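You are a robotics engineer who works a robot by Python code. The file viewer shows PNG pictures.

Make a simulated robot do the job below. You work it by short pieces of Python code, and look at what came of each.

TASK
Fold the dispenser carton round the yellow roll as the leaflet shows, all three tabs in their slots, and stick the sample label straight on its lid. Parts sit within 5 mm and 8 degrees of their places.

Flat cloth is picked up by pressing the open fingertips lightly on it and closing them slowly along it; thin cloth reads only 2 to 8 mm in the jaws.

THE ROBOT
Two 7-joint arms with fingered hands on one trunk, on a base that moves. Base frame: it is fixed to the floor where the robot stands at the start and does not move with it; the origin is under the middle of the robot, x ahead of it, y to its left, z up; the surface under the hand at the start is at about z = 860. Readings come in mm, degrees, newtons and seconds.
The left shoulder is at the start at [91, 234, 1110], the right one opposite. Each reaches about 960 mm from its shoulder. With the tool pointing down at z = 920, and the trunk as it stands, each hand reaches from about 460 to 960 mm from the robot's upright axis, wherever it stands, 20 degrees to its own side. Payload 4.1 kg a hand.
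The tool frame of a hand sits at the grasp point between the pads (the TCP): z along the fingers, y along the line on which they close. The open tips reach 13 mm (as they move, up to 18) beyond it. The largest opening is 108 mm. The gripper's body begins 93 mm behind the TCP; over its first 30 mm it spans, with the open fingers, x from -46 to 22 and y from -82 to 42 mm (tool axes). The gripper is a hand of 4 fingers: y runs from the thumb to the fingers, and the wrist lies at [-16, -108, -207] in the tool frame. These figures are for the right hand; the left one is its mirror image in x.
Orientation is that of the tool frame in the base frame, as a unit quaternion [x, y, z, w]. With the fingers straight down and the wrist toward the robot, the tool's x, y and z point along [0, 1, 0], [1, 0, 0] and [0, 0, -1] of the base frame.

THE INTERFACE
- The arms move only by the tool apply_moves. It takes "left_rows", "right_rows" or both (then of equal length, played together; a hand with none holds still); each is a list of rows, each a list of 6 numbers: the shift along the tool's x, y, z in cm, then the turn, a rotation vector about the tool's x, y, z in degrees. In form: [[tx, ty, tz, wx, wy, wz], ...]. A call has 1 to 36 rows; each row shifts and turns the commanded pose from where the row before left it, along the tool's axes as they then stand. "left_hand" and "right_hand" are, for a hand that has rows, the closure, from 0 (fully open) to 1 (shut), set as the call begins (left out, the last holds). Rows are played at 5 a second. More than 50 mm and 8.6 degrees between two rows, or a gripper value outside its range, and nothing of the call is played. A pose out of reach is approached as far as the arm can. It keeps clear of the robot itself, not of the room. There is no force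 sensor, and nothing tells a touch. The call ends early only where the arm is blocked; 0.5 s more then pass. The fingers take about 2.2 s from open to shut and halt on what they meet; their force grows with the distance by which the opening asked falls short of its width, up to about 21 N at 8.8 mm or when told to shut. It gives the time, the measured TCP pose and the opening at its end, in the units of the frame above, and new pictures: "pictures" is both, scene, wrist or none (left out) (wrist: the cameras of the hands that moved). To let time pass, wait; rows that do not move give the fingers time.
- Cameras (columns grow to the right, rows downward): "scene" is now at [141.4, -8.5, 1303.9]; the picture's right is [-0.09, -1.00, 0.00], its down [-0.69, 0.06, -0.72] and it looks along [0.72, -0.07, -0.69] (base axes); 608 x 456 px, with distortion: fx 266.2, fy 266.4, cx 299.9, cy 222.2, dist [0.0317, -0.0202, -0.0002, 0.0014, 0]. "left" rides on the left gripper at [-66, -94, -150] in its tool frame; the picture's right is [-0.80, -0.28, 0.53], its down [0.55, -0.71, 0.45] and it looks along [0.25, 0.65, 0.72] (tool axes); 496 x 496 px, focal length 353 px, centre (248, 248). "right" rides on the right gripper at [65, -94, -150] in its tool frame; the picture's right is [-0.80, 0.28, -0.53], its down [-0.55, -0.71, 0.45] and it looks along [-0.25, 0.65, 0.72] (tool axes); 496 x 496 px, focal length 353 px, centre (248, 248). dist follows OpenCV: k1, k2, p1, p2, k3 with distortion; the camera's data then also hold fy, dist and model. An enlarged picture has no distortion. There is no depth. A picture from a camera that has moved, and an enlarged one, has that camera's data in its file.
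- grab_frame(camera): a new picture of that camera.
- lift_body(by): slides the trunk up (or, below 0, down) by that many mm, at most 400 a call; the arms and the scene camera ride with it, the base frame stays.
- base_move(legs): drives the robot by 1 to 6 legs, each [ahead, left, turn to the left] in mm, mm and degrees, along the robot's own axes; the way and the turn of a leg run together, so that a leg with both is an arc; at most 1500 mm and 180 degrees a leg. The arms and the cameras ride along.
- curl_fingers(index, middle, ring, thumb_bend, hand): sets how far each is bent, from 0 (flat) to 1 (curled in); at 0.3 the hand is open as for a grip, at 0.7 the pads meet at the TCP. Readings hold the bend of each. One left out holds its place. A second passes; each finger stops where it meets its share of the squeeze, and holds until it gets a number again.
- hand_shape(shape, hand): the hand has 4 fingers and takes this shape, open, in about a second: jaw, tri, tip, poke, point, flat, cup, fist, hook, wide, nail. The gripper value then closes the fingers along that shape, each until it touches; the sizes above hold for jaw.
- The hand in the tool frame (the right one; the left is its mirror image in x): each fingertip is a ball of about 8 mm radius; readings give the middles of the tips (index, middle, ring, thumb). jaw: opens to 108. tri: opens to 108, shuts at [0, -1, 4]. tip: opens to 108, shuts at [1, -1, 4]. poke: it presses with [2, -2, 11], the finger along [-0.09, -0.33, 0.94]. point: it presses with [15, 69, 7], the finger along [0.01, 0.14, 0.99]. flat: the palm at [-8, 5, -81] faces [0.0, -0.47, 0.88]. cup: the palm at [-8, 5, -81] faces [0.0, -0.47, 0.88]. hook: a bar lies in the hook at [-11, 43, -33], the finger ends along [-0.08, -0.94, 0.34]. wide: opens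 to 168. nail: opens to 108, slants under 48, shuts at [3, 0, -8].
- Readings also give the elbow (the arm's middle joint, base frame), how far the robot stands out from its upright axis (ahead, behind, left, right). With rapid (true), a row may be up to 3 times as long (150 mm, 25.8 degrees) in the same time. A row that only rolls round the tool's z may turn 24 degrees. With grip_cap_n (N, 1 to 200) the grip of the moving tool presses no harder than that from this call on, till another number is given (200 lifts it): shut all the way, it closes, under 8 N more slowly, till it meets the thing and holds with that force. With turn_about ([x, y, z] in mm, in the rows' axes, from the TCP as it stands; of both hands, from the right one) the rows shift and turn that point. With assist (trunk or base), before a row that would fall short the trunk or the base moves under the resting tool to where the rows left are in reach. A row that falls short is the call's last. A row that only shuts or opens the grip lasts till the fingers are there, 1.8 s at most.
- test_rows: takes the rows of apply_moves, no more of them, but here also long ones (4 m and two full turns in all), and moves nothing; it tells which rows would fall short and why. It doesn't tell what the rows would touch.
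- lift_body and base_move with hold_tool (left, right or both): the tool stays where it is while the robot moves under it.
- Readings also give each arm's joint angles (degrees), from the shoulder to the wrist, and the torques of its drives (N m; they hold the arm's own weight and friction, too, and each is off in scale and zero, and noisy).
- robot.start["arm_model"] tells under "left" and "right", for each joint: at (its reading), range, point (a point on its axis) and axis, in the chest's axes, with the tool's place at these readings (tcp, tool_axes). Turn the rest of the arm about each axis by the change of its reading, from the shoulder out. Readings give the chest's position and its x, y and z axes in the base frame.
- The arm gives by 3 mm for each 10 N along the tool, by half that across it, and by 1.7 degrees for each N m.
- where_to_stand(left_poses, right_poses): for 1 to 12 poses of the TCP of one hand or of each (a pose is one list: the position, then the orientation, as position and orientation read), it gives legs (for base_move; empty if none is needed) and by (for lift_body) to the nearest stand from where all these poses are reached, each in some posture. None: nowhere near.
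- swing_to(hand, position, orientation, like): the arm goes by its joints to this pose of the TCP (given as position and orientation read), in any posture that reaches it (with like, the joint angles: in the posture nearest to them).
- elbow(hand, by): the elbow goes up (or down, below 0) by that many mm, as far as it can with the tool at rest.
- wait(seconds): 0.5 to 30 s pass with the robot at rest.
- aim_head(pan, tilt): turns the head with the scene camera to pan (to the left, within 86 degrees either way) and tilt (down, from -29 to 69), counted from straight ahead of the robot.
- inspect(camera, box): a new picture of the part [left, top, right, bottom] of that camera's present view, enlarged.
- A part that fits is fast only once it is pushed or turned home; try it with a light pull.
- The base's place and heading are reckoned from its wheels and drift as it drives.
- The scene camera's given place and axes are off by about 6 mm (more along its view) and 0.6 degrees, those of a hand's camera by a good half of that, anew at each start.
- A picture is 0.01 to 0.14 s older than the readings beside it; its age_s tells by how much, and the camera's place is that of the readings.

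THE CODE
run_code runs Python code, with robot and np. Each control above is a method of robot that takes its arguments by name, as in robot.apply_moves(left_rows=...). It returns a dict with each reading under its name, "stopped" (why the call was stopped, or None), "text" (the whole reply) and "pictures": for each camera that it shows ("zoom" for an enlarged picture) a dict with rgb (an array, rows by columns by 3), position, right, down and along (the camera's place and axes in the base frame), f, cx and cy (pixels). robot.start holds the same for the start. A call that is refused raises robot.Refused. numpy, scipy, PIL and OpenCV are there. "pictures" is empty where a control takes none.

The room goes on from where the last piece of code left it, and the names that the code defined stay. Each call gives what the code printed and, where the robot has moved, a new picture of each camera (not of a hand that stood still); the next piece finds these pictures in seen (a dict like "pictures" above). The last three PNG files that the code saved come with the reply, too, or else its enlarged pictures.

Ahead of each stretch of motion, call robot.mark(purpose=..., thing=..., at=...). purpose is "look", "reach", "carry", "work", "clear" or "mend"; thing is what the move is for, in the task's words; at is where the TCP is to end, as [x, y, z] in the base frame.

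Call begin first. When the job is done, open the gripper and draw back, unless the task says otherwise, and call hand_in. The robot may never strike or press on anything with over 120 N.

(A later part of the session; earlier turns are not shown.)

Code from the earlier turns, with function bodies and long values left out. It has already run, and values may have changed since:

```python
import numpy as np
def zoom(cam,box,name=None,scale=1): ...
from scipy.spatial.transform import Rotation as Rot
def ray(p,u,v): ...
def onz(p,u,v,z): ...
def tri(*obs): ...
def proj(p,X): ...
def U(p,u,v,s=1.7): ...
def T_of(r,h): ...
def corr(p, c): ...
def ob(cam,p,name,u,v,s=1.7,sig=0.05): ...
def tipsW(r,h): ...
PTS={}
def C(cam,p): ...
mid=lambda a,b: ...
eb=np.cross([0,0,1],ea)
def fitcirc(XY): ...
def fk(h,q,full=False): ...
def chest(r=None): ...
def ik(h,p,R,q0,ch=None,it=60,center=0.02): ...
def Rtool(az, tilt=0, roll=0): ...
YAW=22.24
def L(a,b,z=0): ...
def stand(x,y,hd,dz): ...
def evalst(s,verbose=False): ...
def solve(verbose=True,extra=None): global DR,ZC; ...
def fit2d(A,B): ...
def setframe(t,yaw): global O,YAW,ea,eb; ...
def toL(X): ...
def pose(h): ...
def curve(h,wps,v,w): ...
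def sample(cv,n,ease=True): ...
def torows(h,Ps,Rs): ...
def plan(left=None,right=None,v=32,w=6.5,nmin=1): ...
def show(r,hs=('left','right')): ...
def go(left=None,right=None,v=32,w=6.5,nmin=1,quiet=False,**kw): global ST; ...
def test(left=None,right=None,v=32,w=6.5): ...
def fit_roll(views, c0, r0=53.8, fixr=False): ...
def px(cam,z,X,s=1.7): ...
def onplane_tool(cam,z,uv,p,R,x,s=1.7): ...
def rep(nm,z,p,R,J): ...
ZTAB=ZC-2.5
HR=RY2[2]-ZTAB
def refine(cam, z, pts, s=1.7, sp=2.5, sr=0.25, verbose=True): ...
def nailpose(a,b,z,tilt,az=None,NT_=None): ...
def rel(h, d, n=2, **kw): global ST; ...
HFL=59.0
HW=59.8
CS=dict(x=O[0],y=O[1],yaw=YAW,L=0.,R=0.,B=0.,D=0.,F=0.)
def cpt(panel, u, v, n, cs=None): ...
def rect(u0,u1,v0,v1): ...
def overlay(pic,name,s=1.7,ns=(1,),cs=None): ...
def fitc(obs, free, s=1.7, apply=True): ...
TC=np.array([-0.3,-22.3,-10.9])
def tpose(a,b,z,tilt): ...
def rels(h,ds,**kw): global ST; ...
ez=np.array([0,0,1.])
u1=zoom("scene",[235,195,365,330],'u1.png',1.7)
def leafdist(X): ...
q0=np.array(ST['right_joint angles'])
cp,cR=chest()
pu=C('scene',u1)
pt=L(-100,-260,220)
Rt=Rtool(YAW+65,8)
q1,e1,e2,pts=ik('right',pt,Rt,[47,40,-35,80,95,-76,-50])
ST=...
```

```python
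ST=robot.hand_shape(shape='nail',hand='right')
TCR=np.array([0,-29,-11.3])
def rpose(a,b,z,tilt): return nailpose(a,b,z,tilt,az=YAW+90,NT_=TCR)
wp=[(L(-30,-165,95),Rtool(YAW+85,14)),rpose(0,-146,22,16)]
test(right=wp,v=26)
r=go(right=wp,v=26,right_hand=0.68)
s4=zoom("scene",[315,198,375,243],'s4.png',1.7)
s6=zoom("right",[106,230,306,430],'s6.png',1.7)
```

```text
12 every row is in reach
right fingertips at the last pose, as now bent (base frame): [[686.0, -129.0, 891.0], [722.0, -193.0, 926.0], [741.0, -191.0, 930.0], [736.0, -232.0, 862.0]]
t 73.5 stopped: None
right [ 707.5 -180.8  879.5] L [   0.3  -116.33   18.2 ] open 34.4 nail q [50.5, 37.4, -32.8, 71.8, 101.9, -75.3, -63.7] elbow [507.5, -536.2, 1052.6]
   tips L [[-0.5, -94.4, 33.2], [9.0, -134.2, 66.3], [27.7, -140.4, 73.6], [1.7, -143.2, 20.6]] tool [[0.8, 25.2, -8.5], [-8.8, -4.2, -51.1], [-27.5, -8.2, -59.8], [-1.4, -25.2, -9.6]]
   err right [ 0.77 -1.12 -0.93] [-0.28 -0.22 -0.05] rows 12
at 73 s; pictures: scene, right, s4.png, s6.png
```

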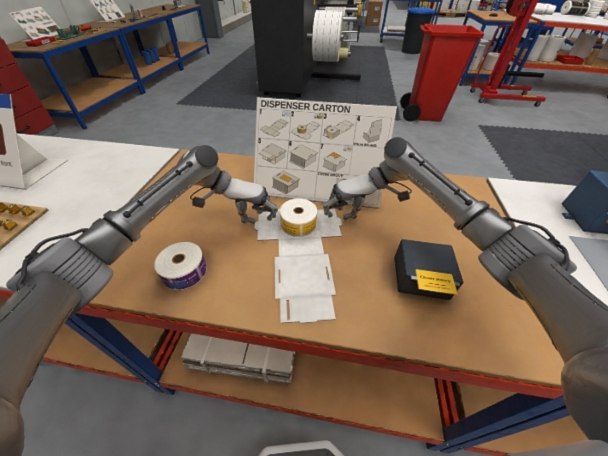

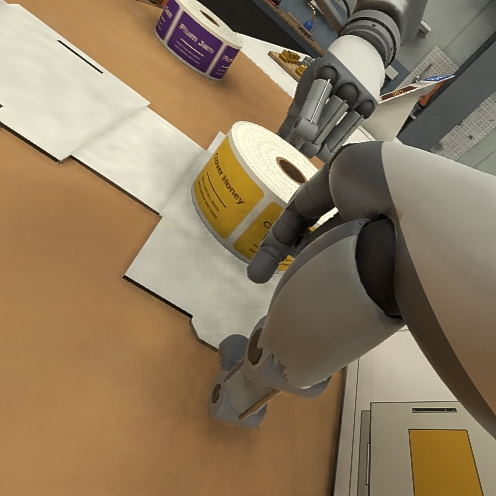

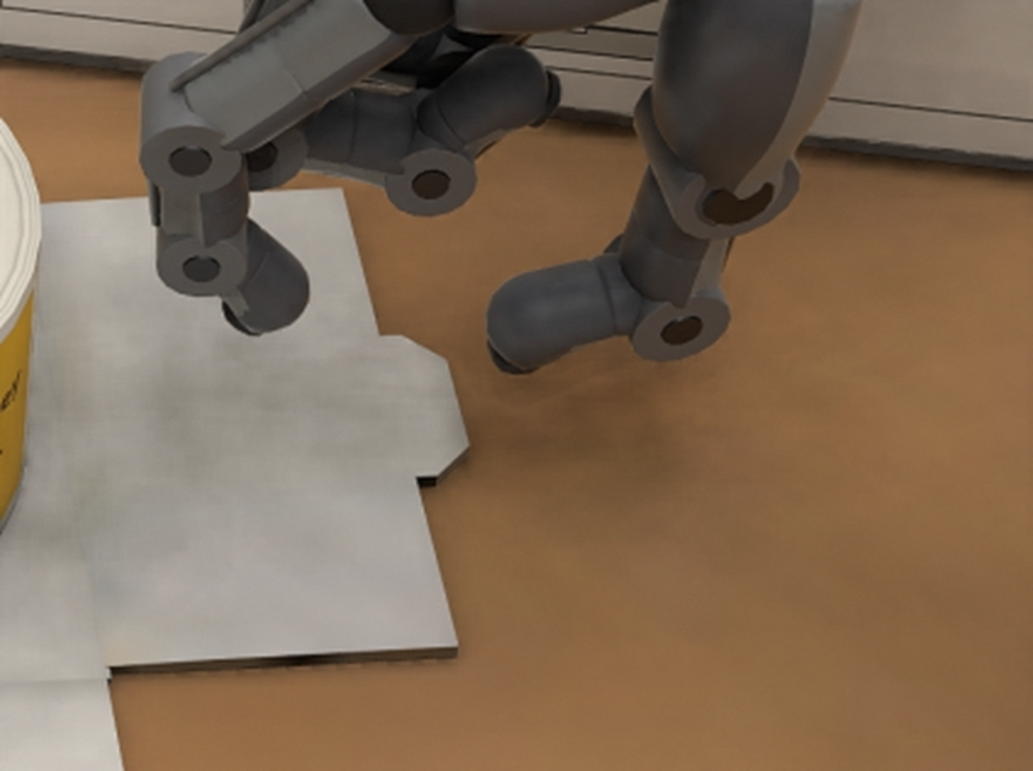

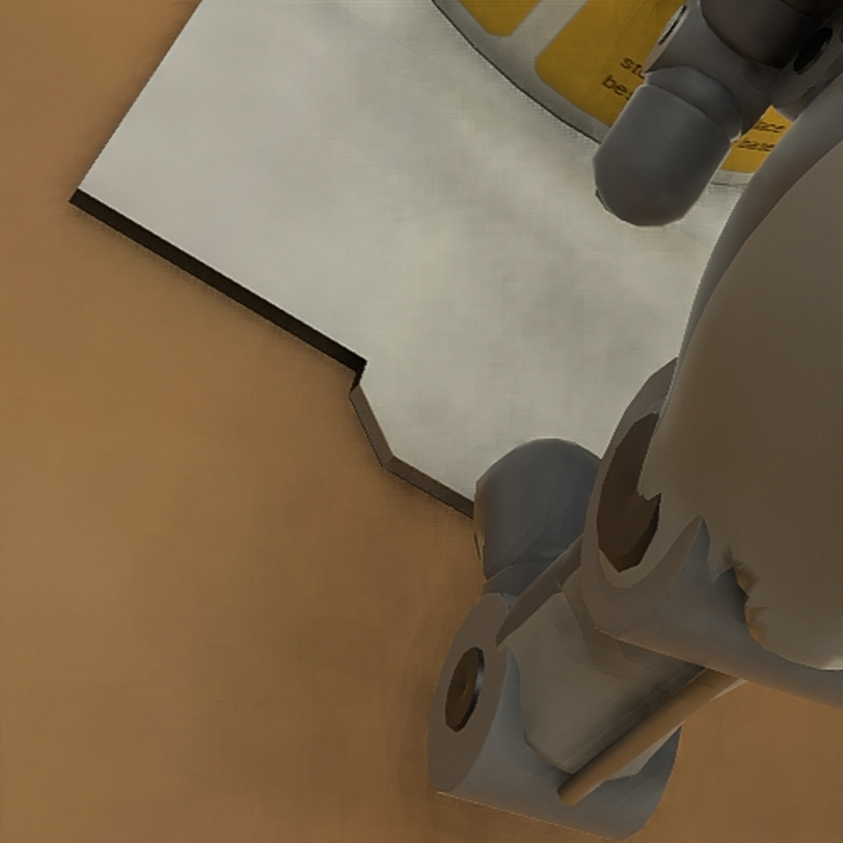

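```python
p,R=pose('right')
for n,a,b in [('corner',(457,647),(77,188)),('tabc',(469,443),(393,456)),('tabroot',(416,477),(367,362)),('itip',(266,290),(656,164)),('ttip',(533,322),(541,505)),('tIP',(681,330),(465,689))]:
    X,e=tri(U(C('scene',s4),*a),U(C('right',s6),*b));print(n,toL(X),R.T@(X-p),e)
s7=zoom("scene",[232,200,292,245],'s7.png',1.7)
s8=zoom("left",[190,230,390,430],'s8.png',1.7)
```

```text
corner [ -59.58 -121.15    2.39] [59.9  -8.93 13.81] [0.8713477381371247, 0.8713477381372275]
tabc [ -12.06 -132.16    2.71] [ 12.37 -19.42  10.62] [1.0848220675007803, 1.0848220675009412]
tabroot [ -19.12 -121.38    2.39] [19.44 -9.14 13.82] [0.831598602450752, 0.831598602450952]
itip [ -1.07 -94.94  32.59] [ 1.36 24.48 -8.08] [0.23595037770567084, 0.2359503777059591]
ttip [  -0.8  -143.43   20.61] [  1.07 -25.44  -9.63] [1.0128687768869102, 1.0128687768868234]
tIP [  -5.6  -168.46   21.72] [  5.85 -49.25 -17.48] [0.8926594559078643, 0.892659455907843]
at 73 s; pictures: s7.png, s8.png
```

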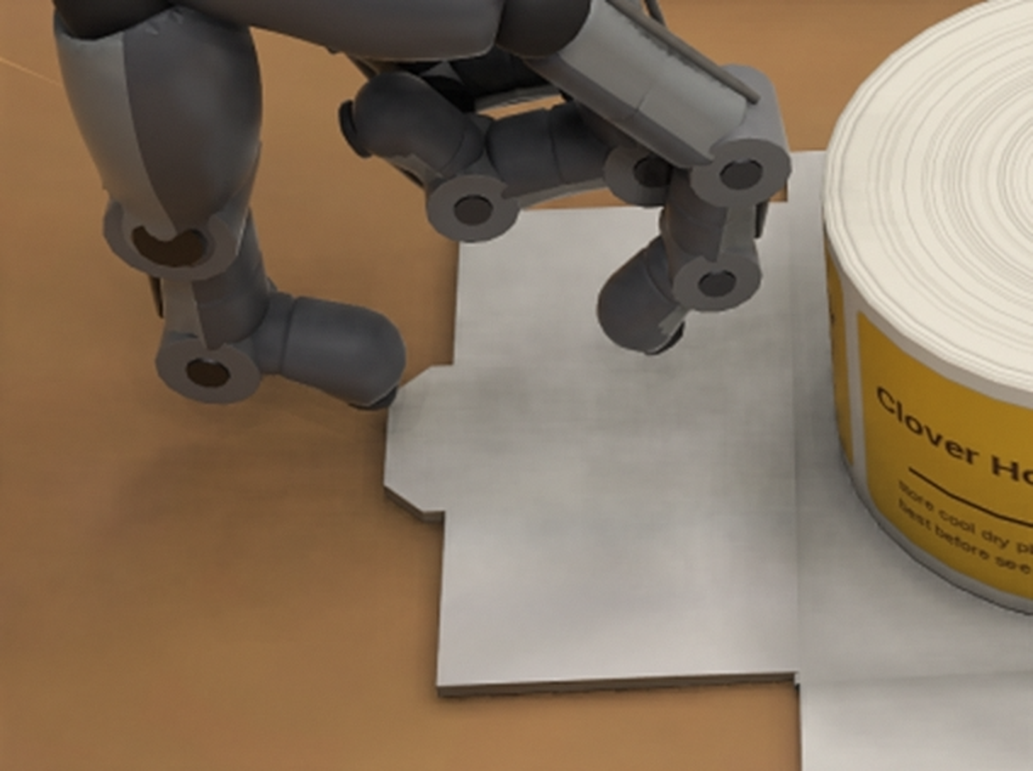

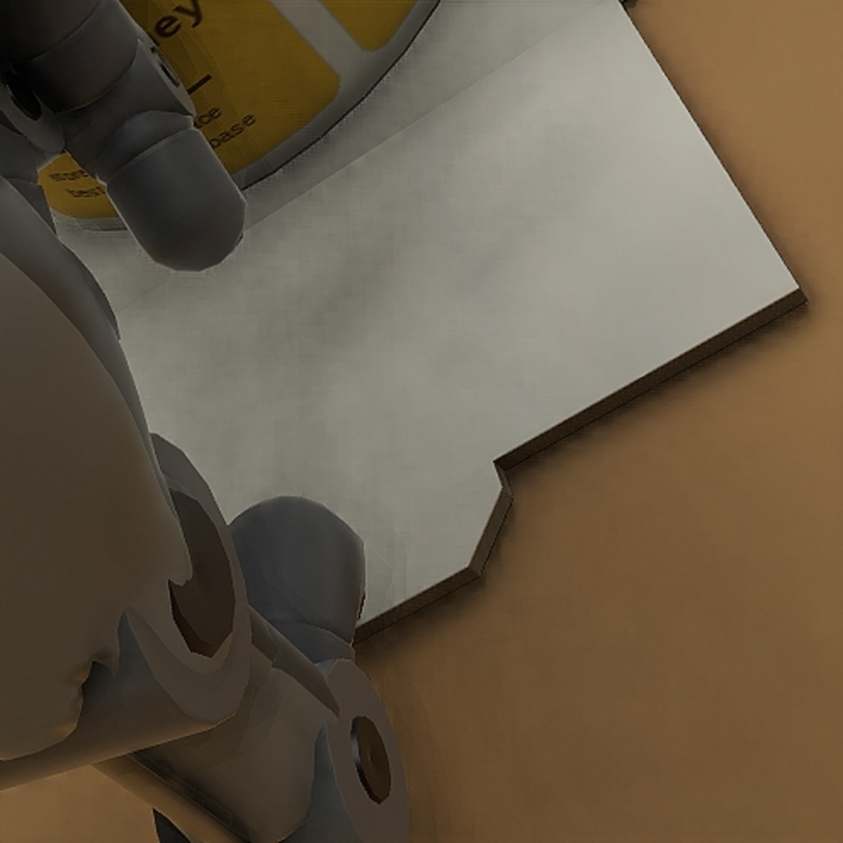

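```python
TCR=np.array([1.1,-25.4,-9.6])
robot.mark(purpose="work",thing="side walls of the carton",at=[float(x) for x in L(0,108,3)])
r=go(left=[tpose(0,143,17,12),tpose(0,142.5,9.4,12)+(3,),tpose(0,132.5,9.4,12)+(2.5,)],right=[rpose(-.5,-143,17,14),rpose(-.5,-142.5,9.4,12)+(3,),rpose(-.5,-132.5,9.4,12)+(2.5,)],v=4,w=2)
for h,tc in (('left',TC),('right',TCR)):
    p,R=pose(h);print(h,'tip if unbent',toL(p+R@tc))
s4=zoom("scene",[235,195,365,250],'s4.png',1.7)
s6=zoom("right",[106,230,306,430],'s6.png',1.7)
s8=zoom("left",[190,230,390,430],'s8.png',1.7)
```

```text
t 76.2 stopped: None
left [622.4  30.1 866.6] L [  0.05 111.09   5.3 ] open 35.9 nail q [55.0, 30.6, -40.9, 71.8, 96.0, -69.6, -56.5] elbow [233.6, 186.7, 1055.8]
   tips L [[-0.4, 87.9, 17.4], [8.9, 125.5, 54.9], [26.9, 129.6, 62.6], [0.7, 141.2, 8.1]] tool [[-0.7, 25.2, -7.2], [8.7, -4.0, -51.5], [26.7, -6.3, -60.0], [0.9, -28.9, -8.8]]
right [ 704.8 -171.4  867.8] L [   1.3  -106.61    6.5 ] open 37.2 nail q [51.3, 36.3, -35.3, 72.3, 98.3, -74.5, -61.4] elbow [507.4, -529.7, 1051.2]
   tips L [[0.5, -83.7, 20.0], [10.0, -121.3, 55.6], [28.7, -127.0, 63.4], [3.3, -136.9, 8.9]] tool [[0.8, 25.2, -8.5], [-8.8, -4.2, -51.1], [-27.5, -8.2, -59.8], [-2.0, -29.1, -8.6]]
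   err left [-1.23  2.38  1.93] [0.22 0.42 0.43] rows 11
   err right [ 1.01 -0.62  1.21] [-0.06 -0.11 -0.02] rows 11
left tip if unbent [ -0.39 135.13  11.48]
right tip if unbent [   0.19 -133.44   10.65]
at 76 s; pictures: scene, right, left, s4.png, s6.png, s8.png
```

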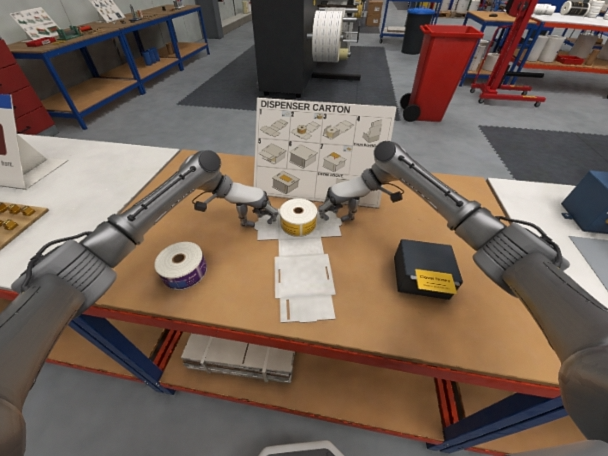

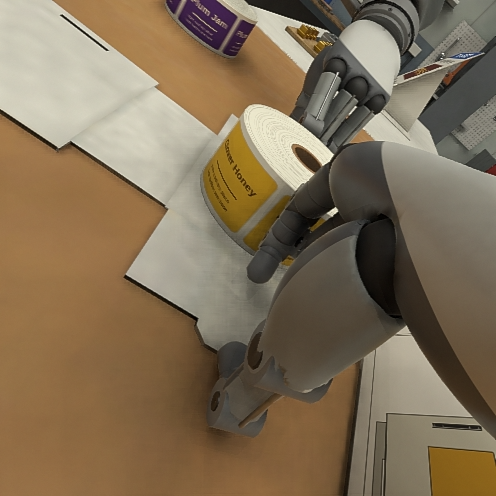

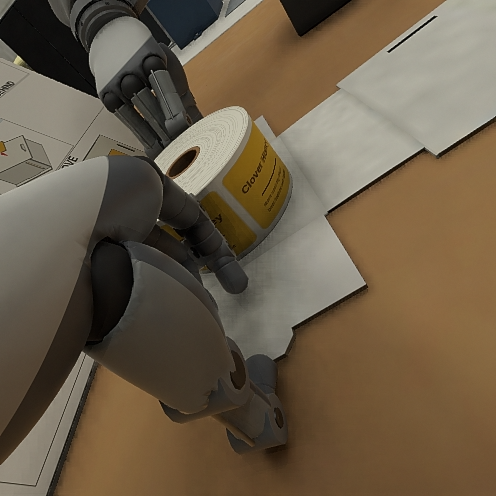

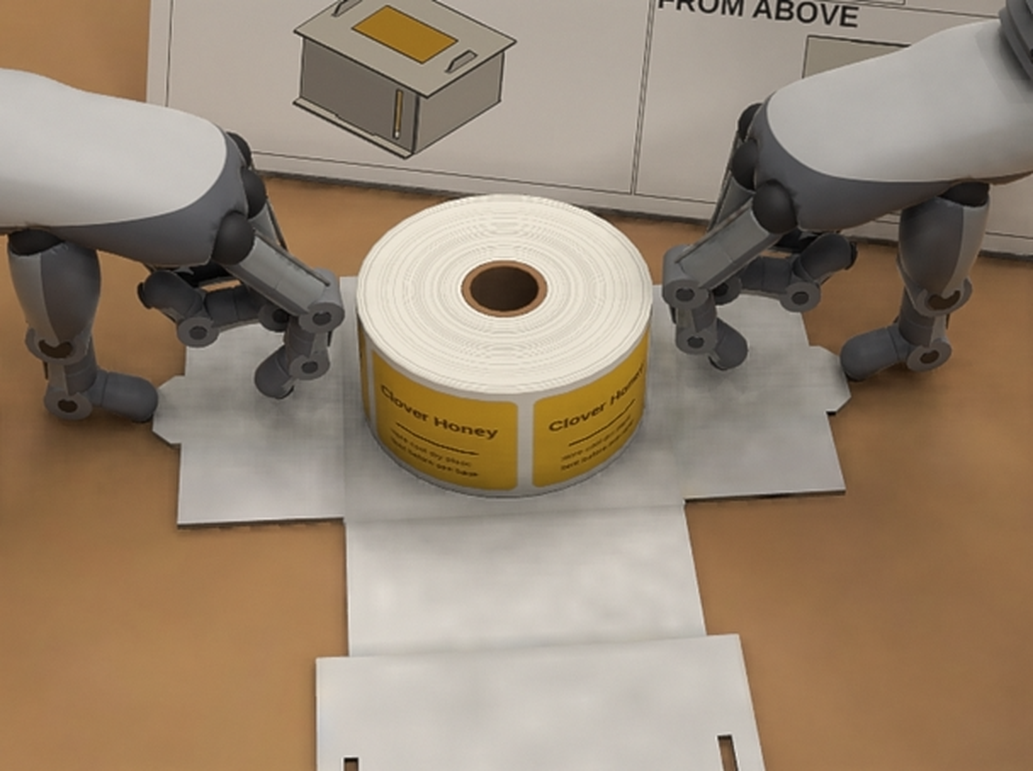

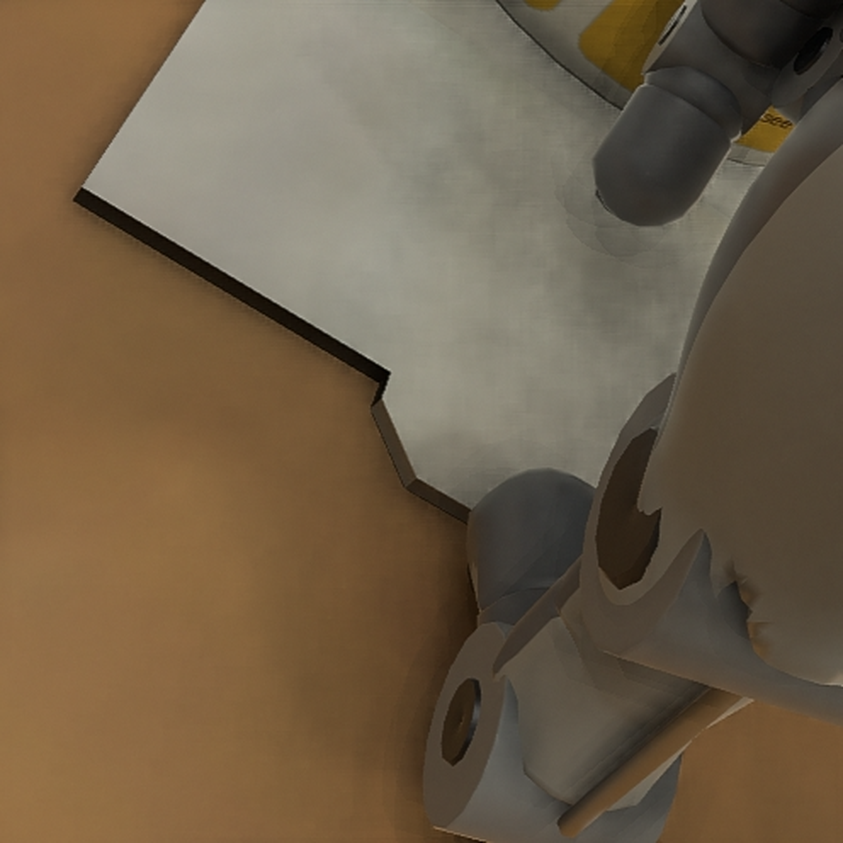

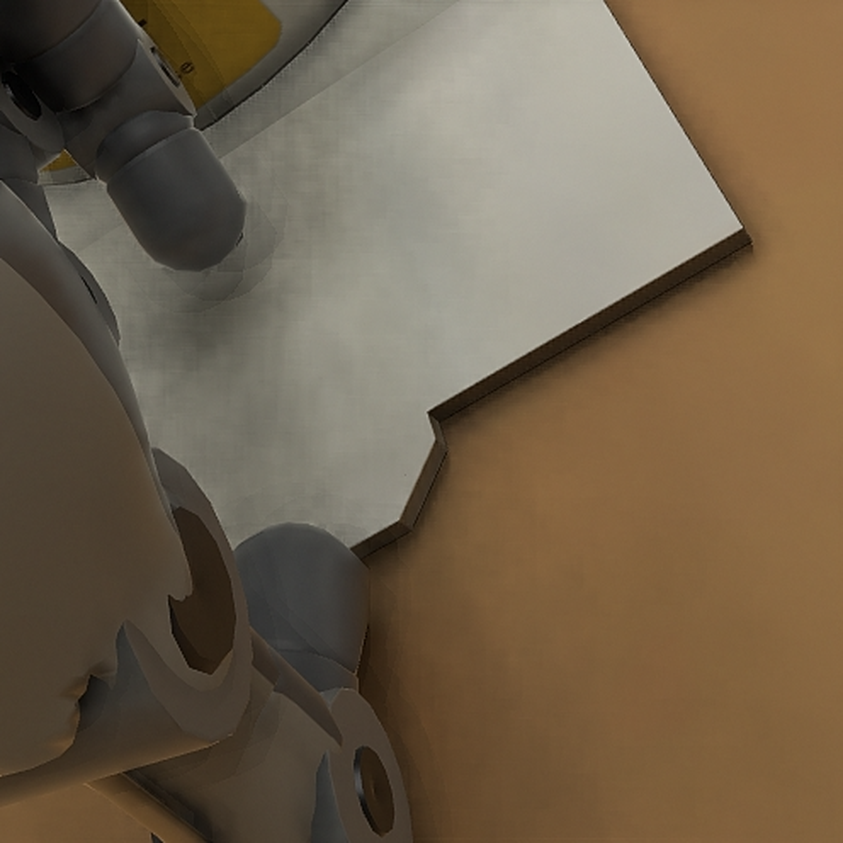

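```python
def rel2(dl,dr,**kw):
    global ST
    a={}
    for h,ds in (('left',dl),('right',dr)):
        if ds is None: continue
        p,R=pose(h);a[h+'_rows']=[[*map(float,R.T@np.array(d,float)/10),0,0,0] for d in ds]
    ST=robot.apply_moves(**a,**kw);show(ST,[k[:-5] for k in a]);return ST
steps=[(0.3,2),(0.4,3),(0.6,3.5),(0.8,3.5)]
r=rel2([-i*eb+u*ez for i,u in steps],[i*eb+u*ez for i,u in steps])
s4=zoom("scene",[235,195,365,250],'s4.png',1.7)
s6=zoom("right",[106,230,306,430],'s6.png',1.7)
s8=zoom("left",[190,230,390,430],'s8.png',1.7)
```

```text
t 77.5 stopped: None
left [624.1  26.9 874.5] L [  0.43 107.48  13.2 ] open 33.2 nail q [55.4, 30.8, -40.7, 72.7, 96.1, -69.9, -55.3] elbow [234.5, 188.3, 1058.5]
   tips L [[-0.0, 84.3, 25.4], [9.3, 122.0, 62.8], [27.3, 126.1, 70.5], [1.8, 133.7, 17.2]] tool [[-0.7, 25.2, -7.2], [8.7, -4.0, -51.5], [26.7, -6.3, -60.0], [1.5, -24.8, -9.3]]
right [ 704.1 -167.9  880.1] L [   1.96 -103.1    18.8 ] open 34.5 nail q [51.8, 36.7, -34.9, 73.5, 98.5, -74.8, -60.2] elbow [508.6, -528.4, 1057.1]
   tips L [[0.9, -80.7, 31.9], [10.7, -117.9, 67.9], [29.4, -123.6, 75.6], [2.7, -129.9, 22.7]] tool [[1.0, 24.7, -8.1], [-8.8, -4.2, -51.1], [-27.5, -8.2, -59.8], [-0.7, -25.4, -9.4]]
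at 77 s; pictures: scene, right, left, s4.png, s6.png, s8.png
```

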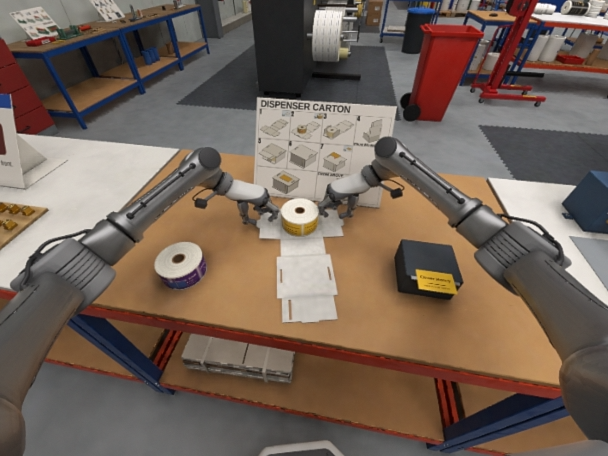

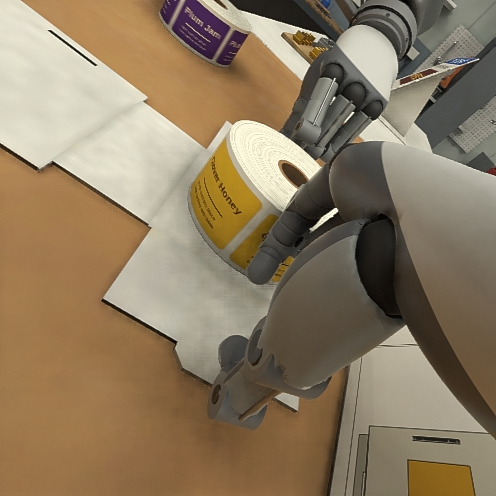

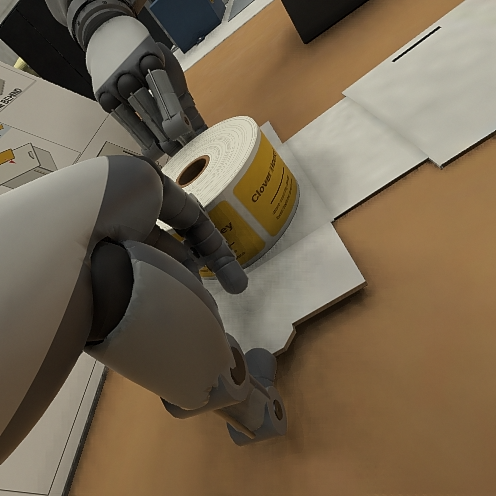

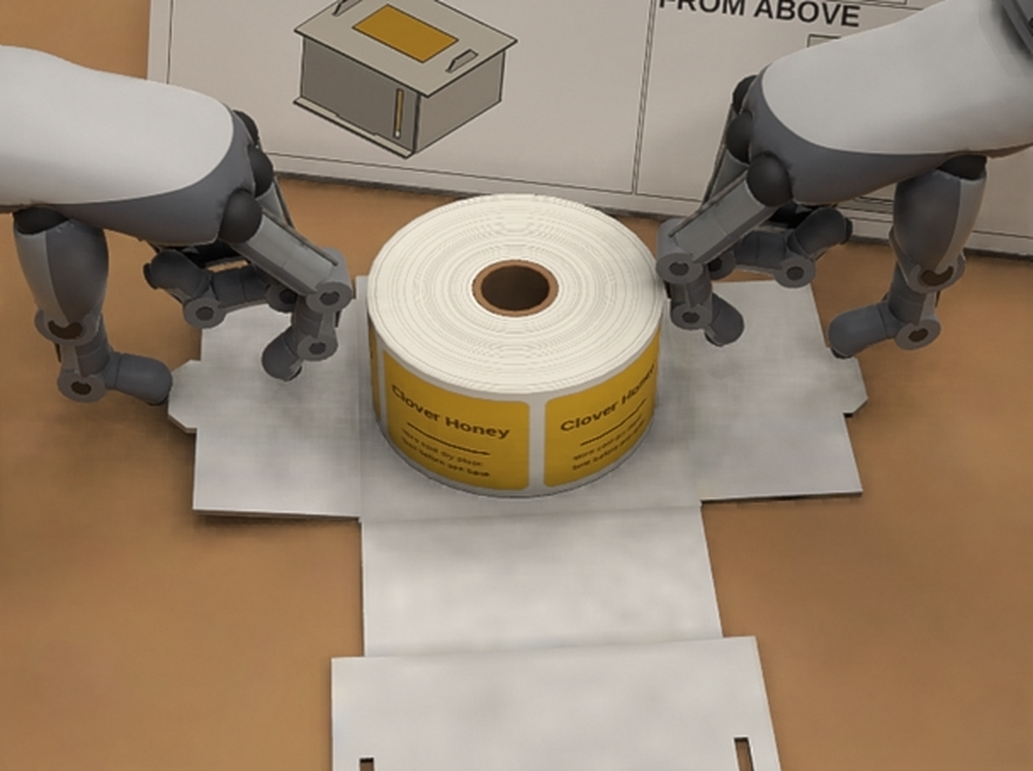

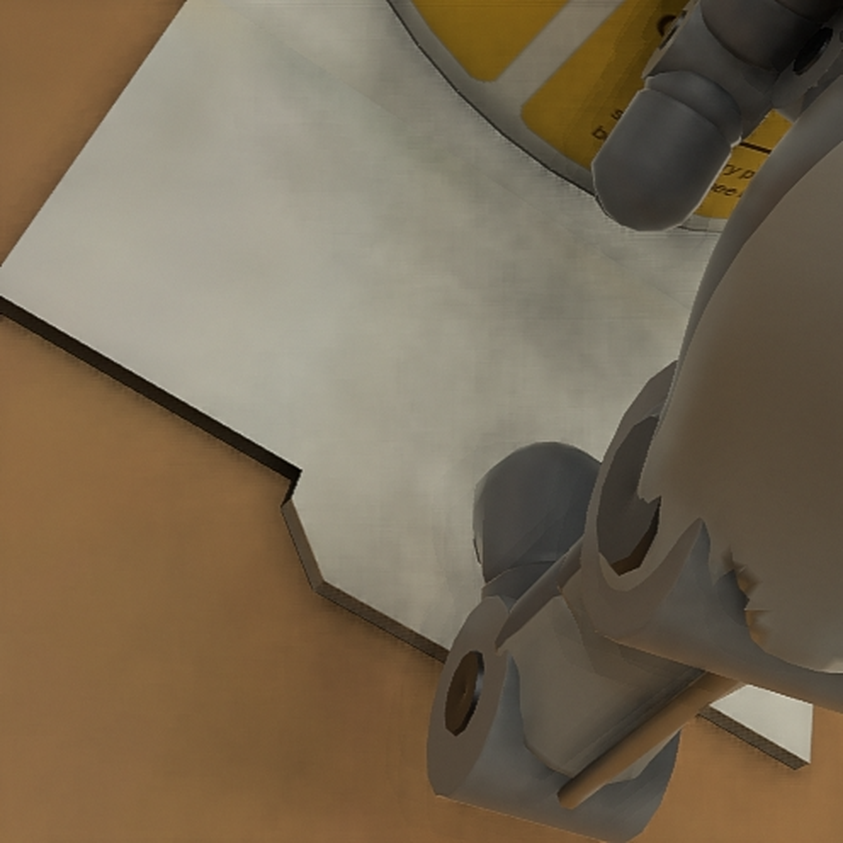

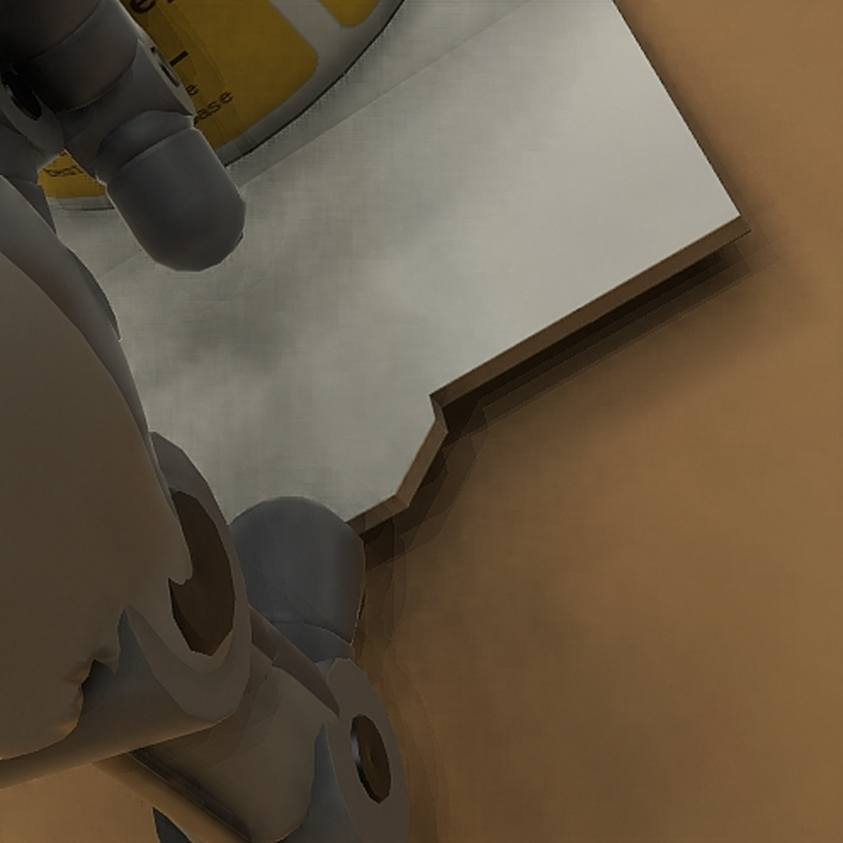

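```python
pu=C('scene',s4);pl=C('left',s8);pr=C('right',s6)
fitc([(pu,('R',HW,58.3,1),(813,277)),(pu,('R',HW,-58.3,1),(862,491)),(pu,('D',0,71.9,1),(332,659)),(pu,('D',0,-71.9,1),(755,636)),(pu,('L',HW,-58.3,1),(193,509)),(pu,('L',70.7,-11,1),(167,412)),(pu,('base',71.5,61,1),(357,277)),
 (pl,('L',HW,-58.3,1),(739,214)),(pl,('L',70.7,-11,1),(394,494)),(pr,('R',70.7,-11,1),(321,581)),(pr,('R',HW,58.3,1),(809,763))],['x','y','yaw','L','R'])
print('roll',toL(onz(*U(pu,515,288),ZTAB+2.5+HR)))
for h,tc in (('left',TC),('right',TCR)):
    p,R=pose(h);print(h,'tip',toL(p+R@tc))
print('tab tip',toL(cpt('L',70.7,0,-1)))
s7=zoom("scene",[243,207,273,230],'s7.png',1.5)
s9=zoom("left",[235,320,315,400],'s9.png',1.7)
```

```text
{'x': 664.45, 'y': -79.0, 'yaw': 21.26, 'L': 7.92, 'R': 1.74} res mm [1.2 0.5 0.7 1.4 0.2 0.8 0.5 0.2 0.6 0.7 1.3]
roll [ 2.1   1.95 55.82]
left tip [  0.09 137.37  19.33]
right tip [   3.96 -124.09   22.84]
tab tip [ -0.   131.2    9.75]
at 77 s; pictures: s7.png, s9.png
```

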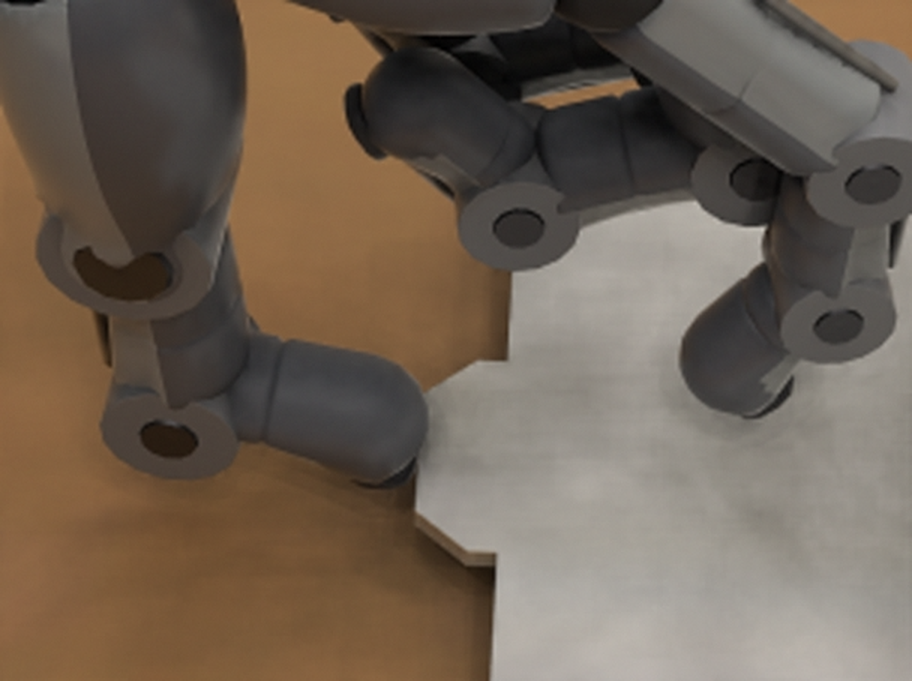

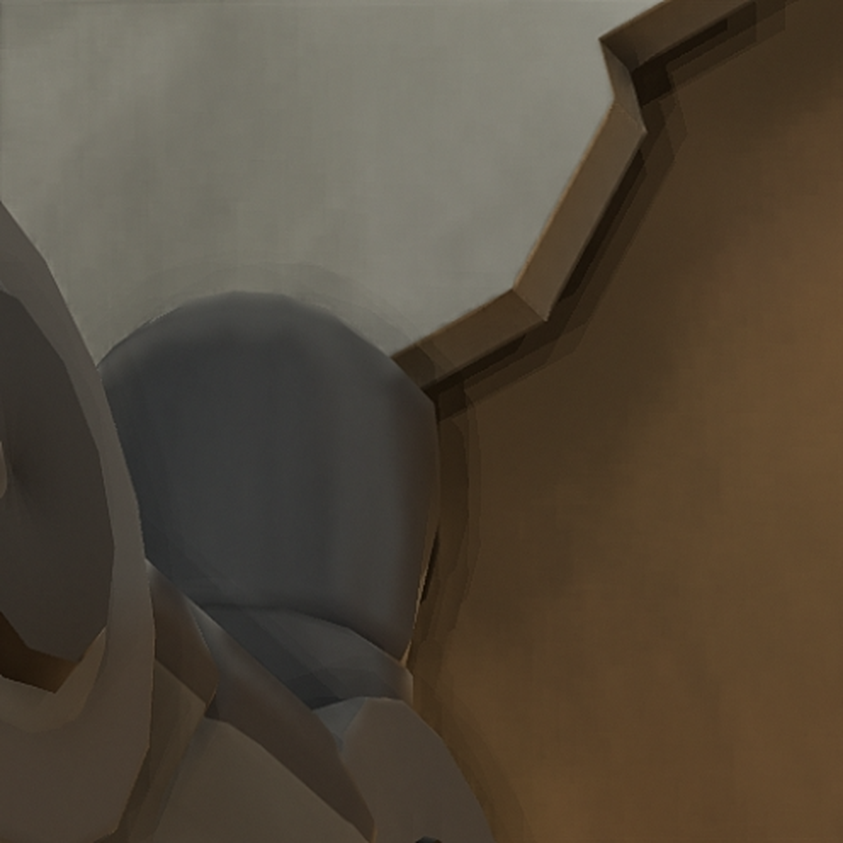

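```python
robot.mark(purpose="mend",thing="right side wall of the carton",at=[float(x) for x in L(0,-105,3)])
r=go(right=[rpose(0,-142,19,11)+(7,),rpose(0,-142.5,8.2,10)+(4,),rpose(0,-127.5,8.2,10)+(3,)],w=2)
show(r,['left'])
s4=zoom("scene",[235,195,365,250],'s4.png',1.7)
s6=zoom("right",[106,230,306,430],'s6.png',1.7)
s8=zoom("left",[190,230,390,430],'s8.png',1.7)
```

```text
t 80.3 stopped: None
right [ 701.2 -173.3  864.5] L [   0.05 -101.21    3.2 ] open 36.5 nail q [50.8, 36.7, -36.0, 74.6, 96.1, -74.0, -58.8] elbow [505.8, -532.7, 1051.5]
   tips L [[-0.5, -77.8, 15.6], [8.9, -114.1, 52.8], [27.6, -119.6, 60.7], [0.6, -130.2, 7.3]] tool [[0.5, 25.2, -8.2], [-8.8, -4.2, -51.1], [-27.5, -8.2, -59.8], [-0.5, -27.9, -9.0]]
   err right [-0.83 -0.74  0.04] [-0.07 -0.02  0.03] rows 12
t 80.3 stopped: None
left [625.4  26.7 875.6] L [  1.94 112.67  14.3 ] open 33.4 nail q [55.5, 30.8, -40.6, 72.7, 96.1, -69.9, -55.4] elbow [236.8, 185.2, 1055.3]
   tips L [[1.6, 89.5, 26.5], [10.6, 127.3, 63.8], [28.6, 131.6, 71.6], [2.0, 139.4, 18.0]] tool [[-0.7, 25.2, -7.2], [8.7, -4.0, -51.5], [26.7, -6.3, -60.0], [0.4, -25.4, -9.1]]
at 80 s; pictures: scene, right, s4.png, s6.png, s8.png
```

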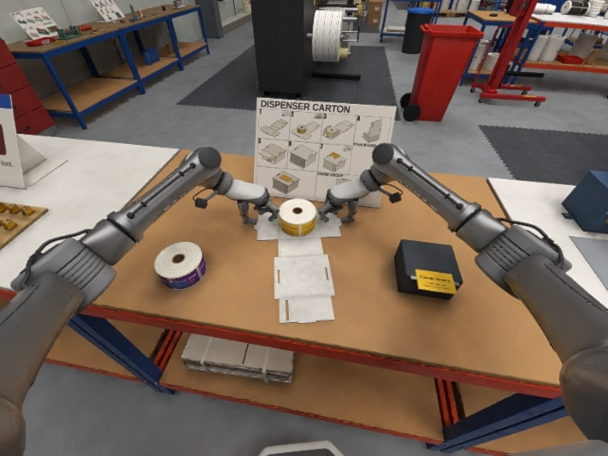

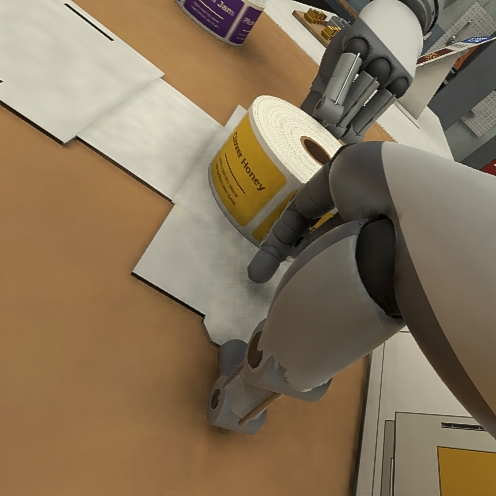

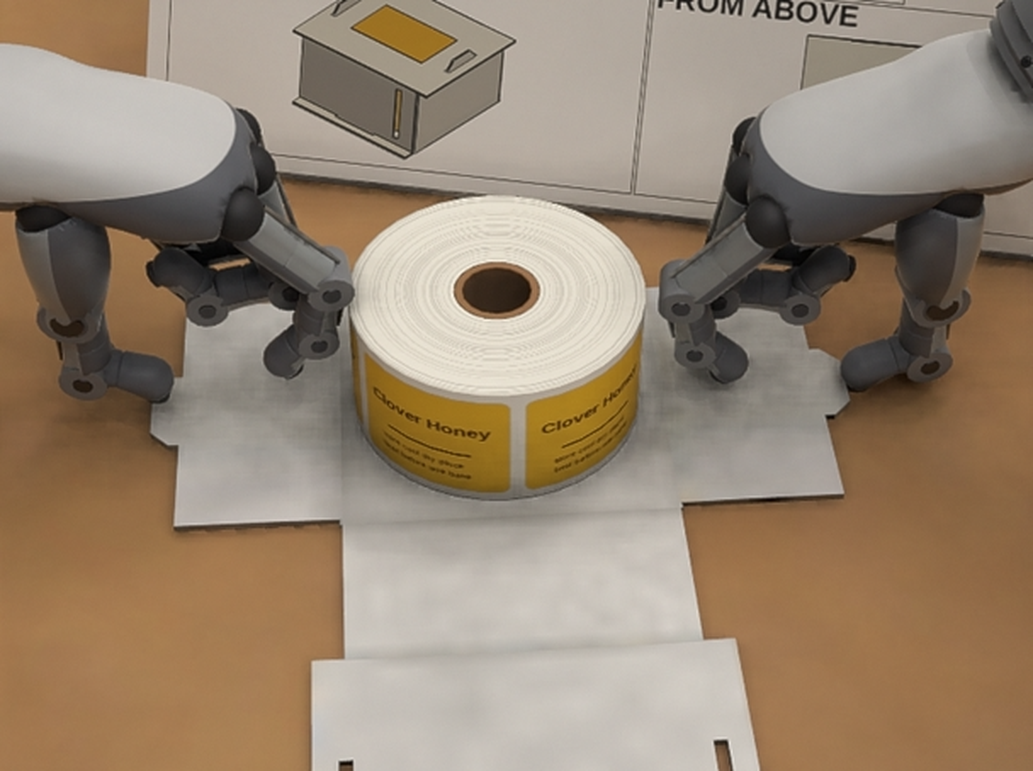

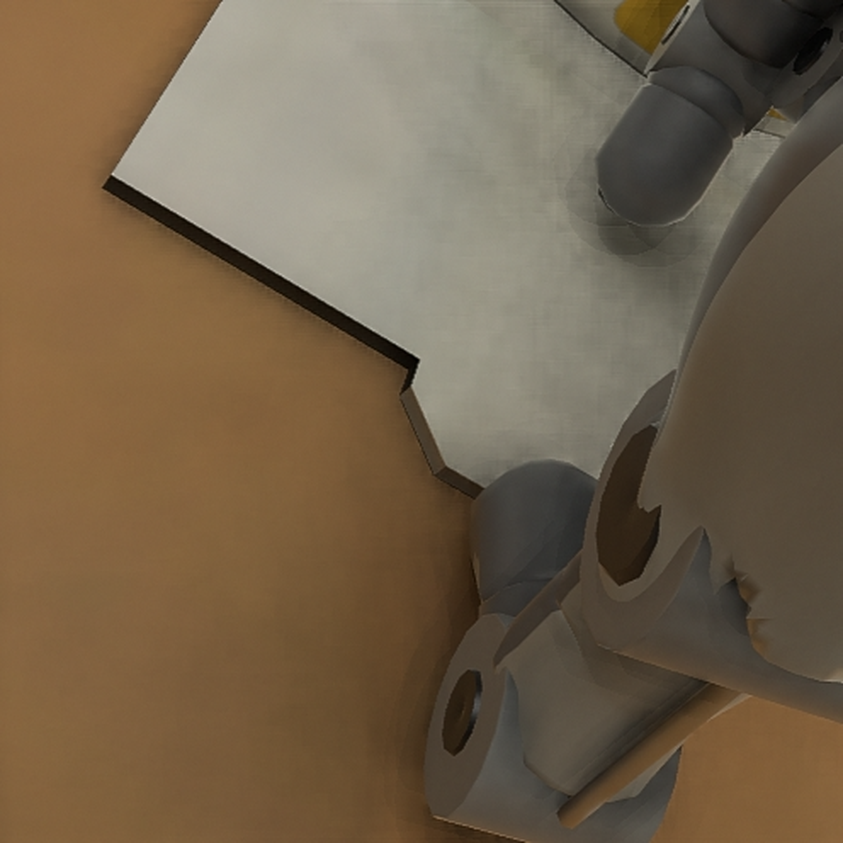

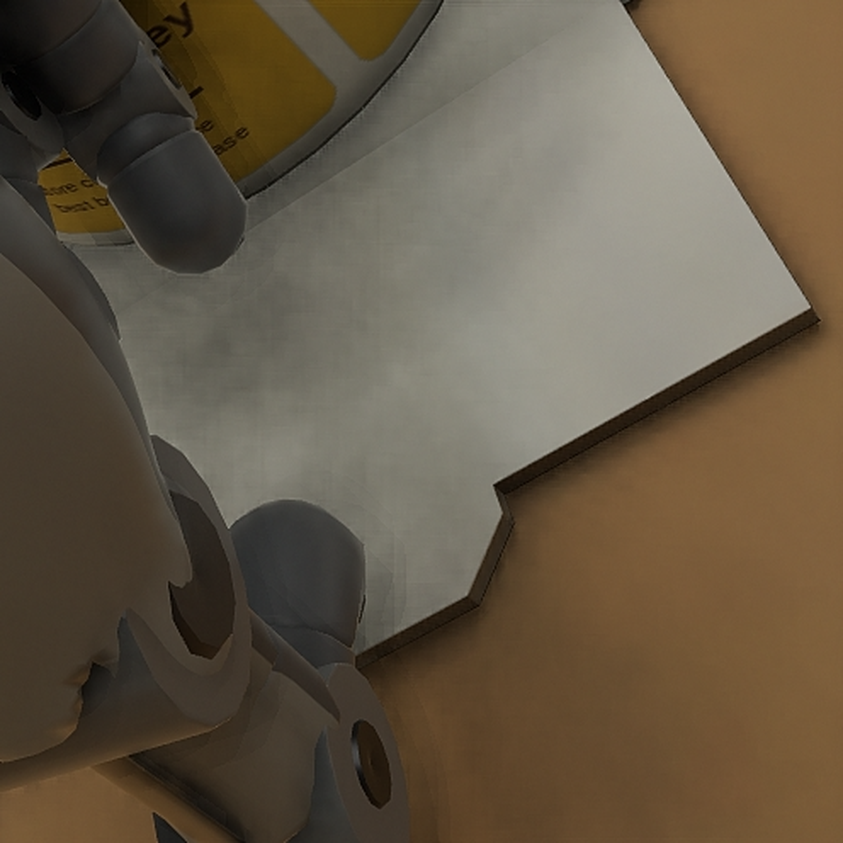

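```python
pu=C('scene',s4);pl=C('left',s8);pr=C('right',s6)
fitc([(pu,('R',HW,58.3,1),(794,282)),(pu,('R',HW,-58.3,1),(843,493)),(pu,('D',0,71.9,1),(311,660)),(pu,('D',0,-71.9,1),(736,638)),(pu,('L',HW,-58.3,1),(174,526)),(pu,('L',70.7,-11,1),(150,431)),(pu,('R',0,-58.3,1),(682,503)),(pu,('L',0,-58.3,1),(340,519)),
 (pl,('L',HW,-58.3,1),(811,308)),(pl,('L',70.7,-11,1),(470,595)),(pr,('R',70.7,-11,1),(445,466)),(pr,('R',HW,-58.3,1),(112,175))][1:],['x','y','yaw','L','R'])
print('roll',toL(onz(*U(pu,496,290),ZTAB+2.5+HR)))
for h,tc in (('left',TC),('right',TCR)):
    p,R=pose(h);print(h,'tip',toL(p+R@tc),toL(tipsW(ST,h)[3]))
s7=zoom("scene",[328,205,358,228],'s7.png',1.5)
s9=zoom("right",[60,130,230,300],'s9.png',1.7)
s10=zoom("scene",[243,205,273,228],'s10.png',1.5)
```

```text
{'x': 661.64, 'y': -73.29, 'yaw': 21.19, 'L': 0.41, 'R': 1.95} res mm [0.5 0.7 1.5 0.2 0.6 0.9 0.5 0.  0.6 1.5 0.3]
roll [ 1.89  2.01 55.82]
left tip [  1.69 130.39  20.37] [  2.33 133.07  17.97]
right tip [  -0.32 -134.22    8.28] [   1.28 -136.57    7.26]
at 80 s; pictures: s7.png, s9.png, s10.png
```

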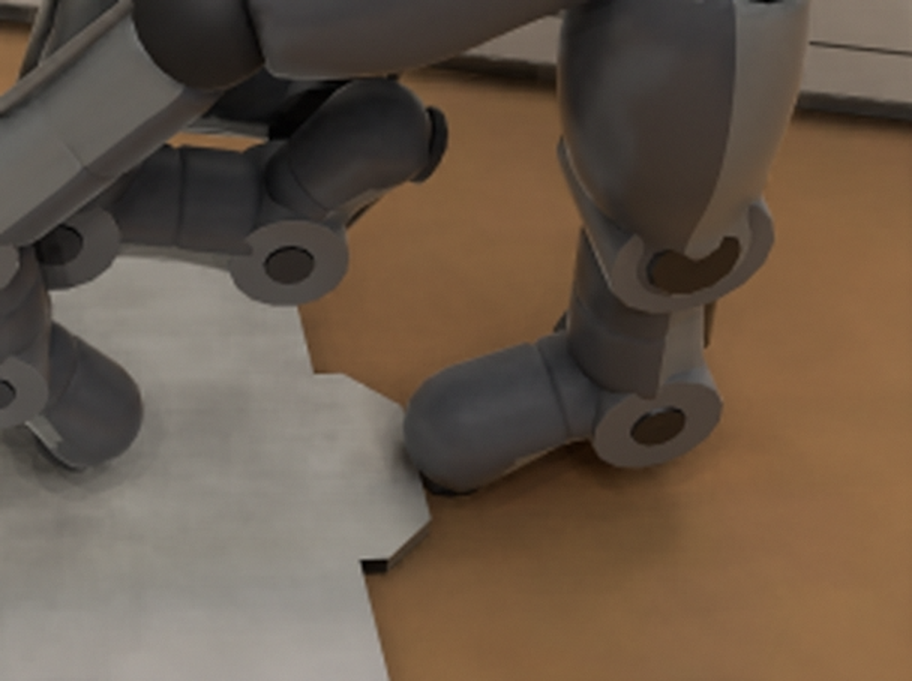

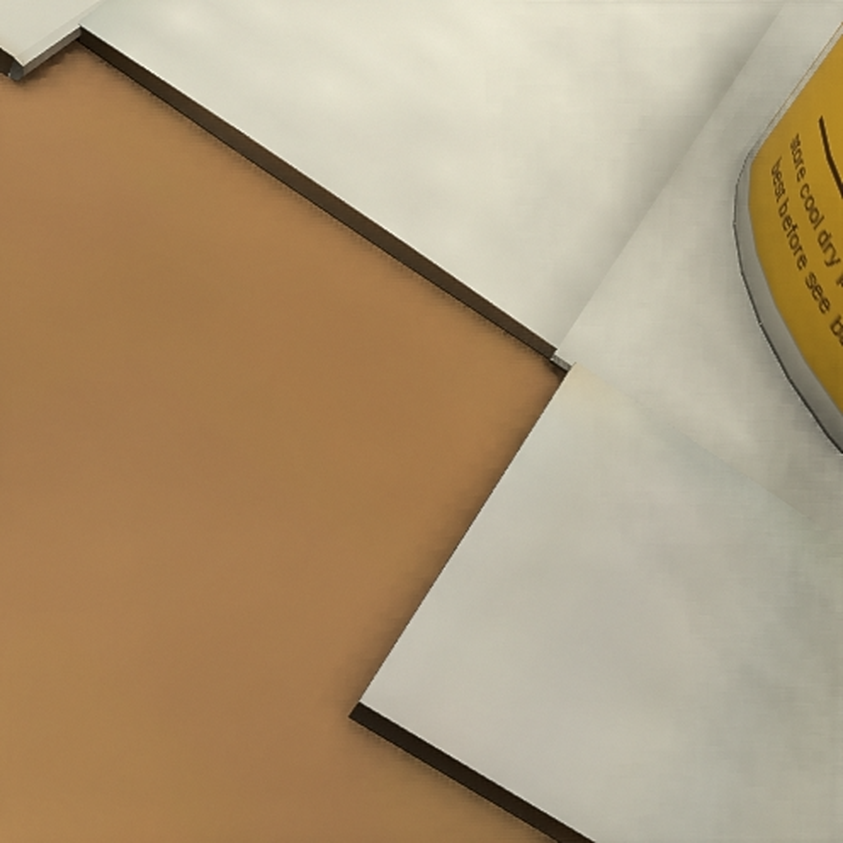

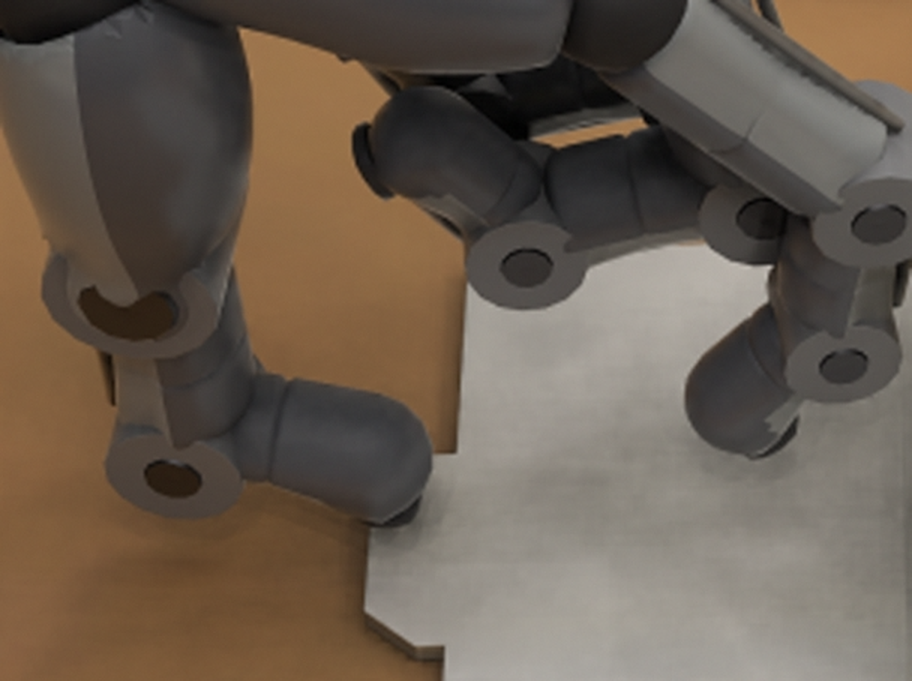

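```python
robot.mark(purpose="mend",thing="side walls of the carton",at=[float(x) for x in L(0,108,3)])
CS['R']=0;CS['L']=0
r=go(left=[tpose(0,143,17,12)+(7,),tpose(0,143,8.6,12)+(4,),tpose(0,128.5,8.6,12)+(3,)],w=2)
show(r,['right'])
s4=zoom("scene",[235,195,365,250],'s4.png',1.7)
s6=zoom("right",[106,230,306,430],'s6.png',1.7)
s8=zoom("left",[190,230,390,430],'s8.png',1.7)
```

```text
t 83.0 stopped: None
left [622.1  27.1 866.2] L [ -0.58 107.9    4.9 ] open 37.1 nail q [55.0, 30.3, -40.7, 72.0, 95.6, -70.2, -56.8] elbow [236.0, 185.0, 1056.2]
   tips L [[-1.2, 84.6, 17.0], [8.0, 122.1, 54.6], [26.0, 126.1, 62.5], [0.3, 138.9, 7.8]] tool [[-0.7, 25.2, -7.2], [8.7, -4.0, -51.5], [26.7, -6.3, -60.0], [1.0, -29.8, -9.0]]
   err left [-2.08  2.93  2.33] [0.53 0.15 0.24] rows 11
t 83.0 stopped: None
right [ 700.9 -173.4  863.9] L [   0.42 -107.53    2.6 ] open 37.5 nail q [50.8, 36.6, -36.0, 74.4, 96.1, -74.0, -58.9] elbow [505.4, -528.6, 1051.7]
   tips L [[-0.1, -84.1, 15.0], [9.1, -120.4, 52.2], [27.8, -125.8, 60.2], [1.0, -136.6, 6.7]] tool [[0.5, 25.2, -8.2], [-8.8, -4.2, -51.1], [-27.5, -8.2, -59.8], [-0.5, -27.9, -9.0]]
at 83 s; pictures: scene, left, s4.png, s6.png, s8.png
```

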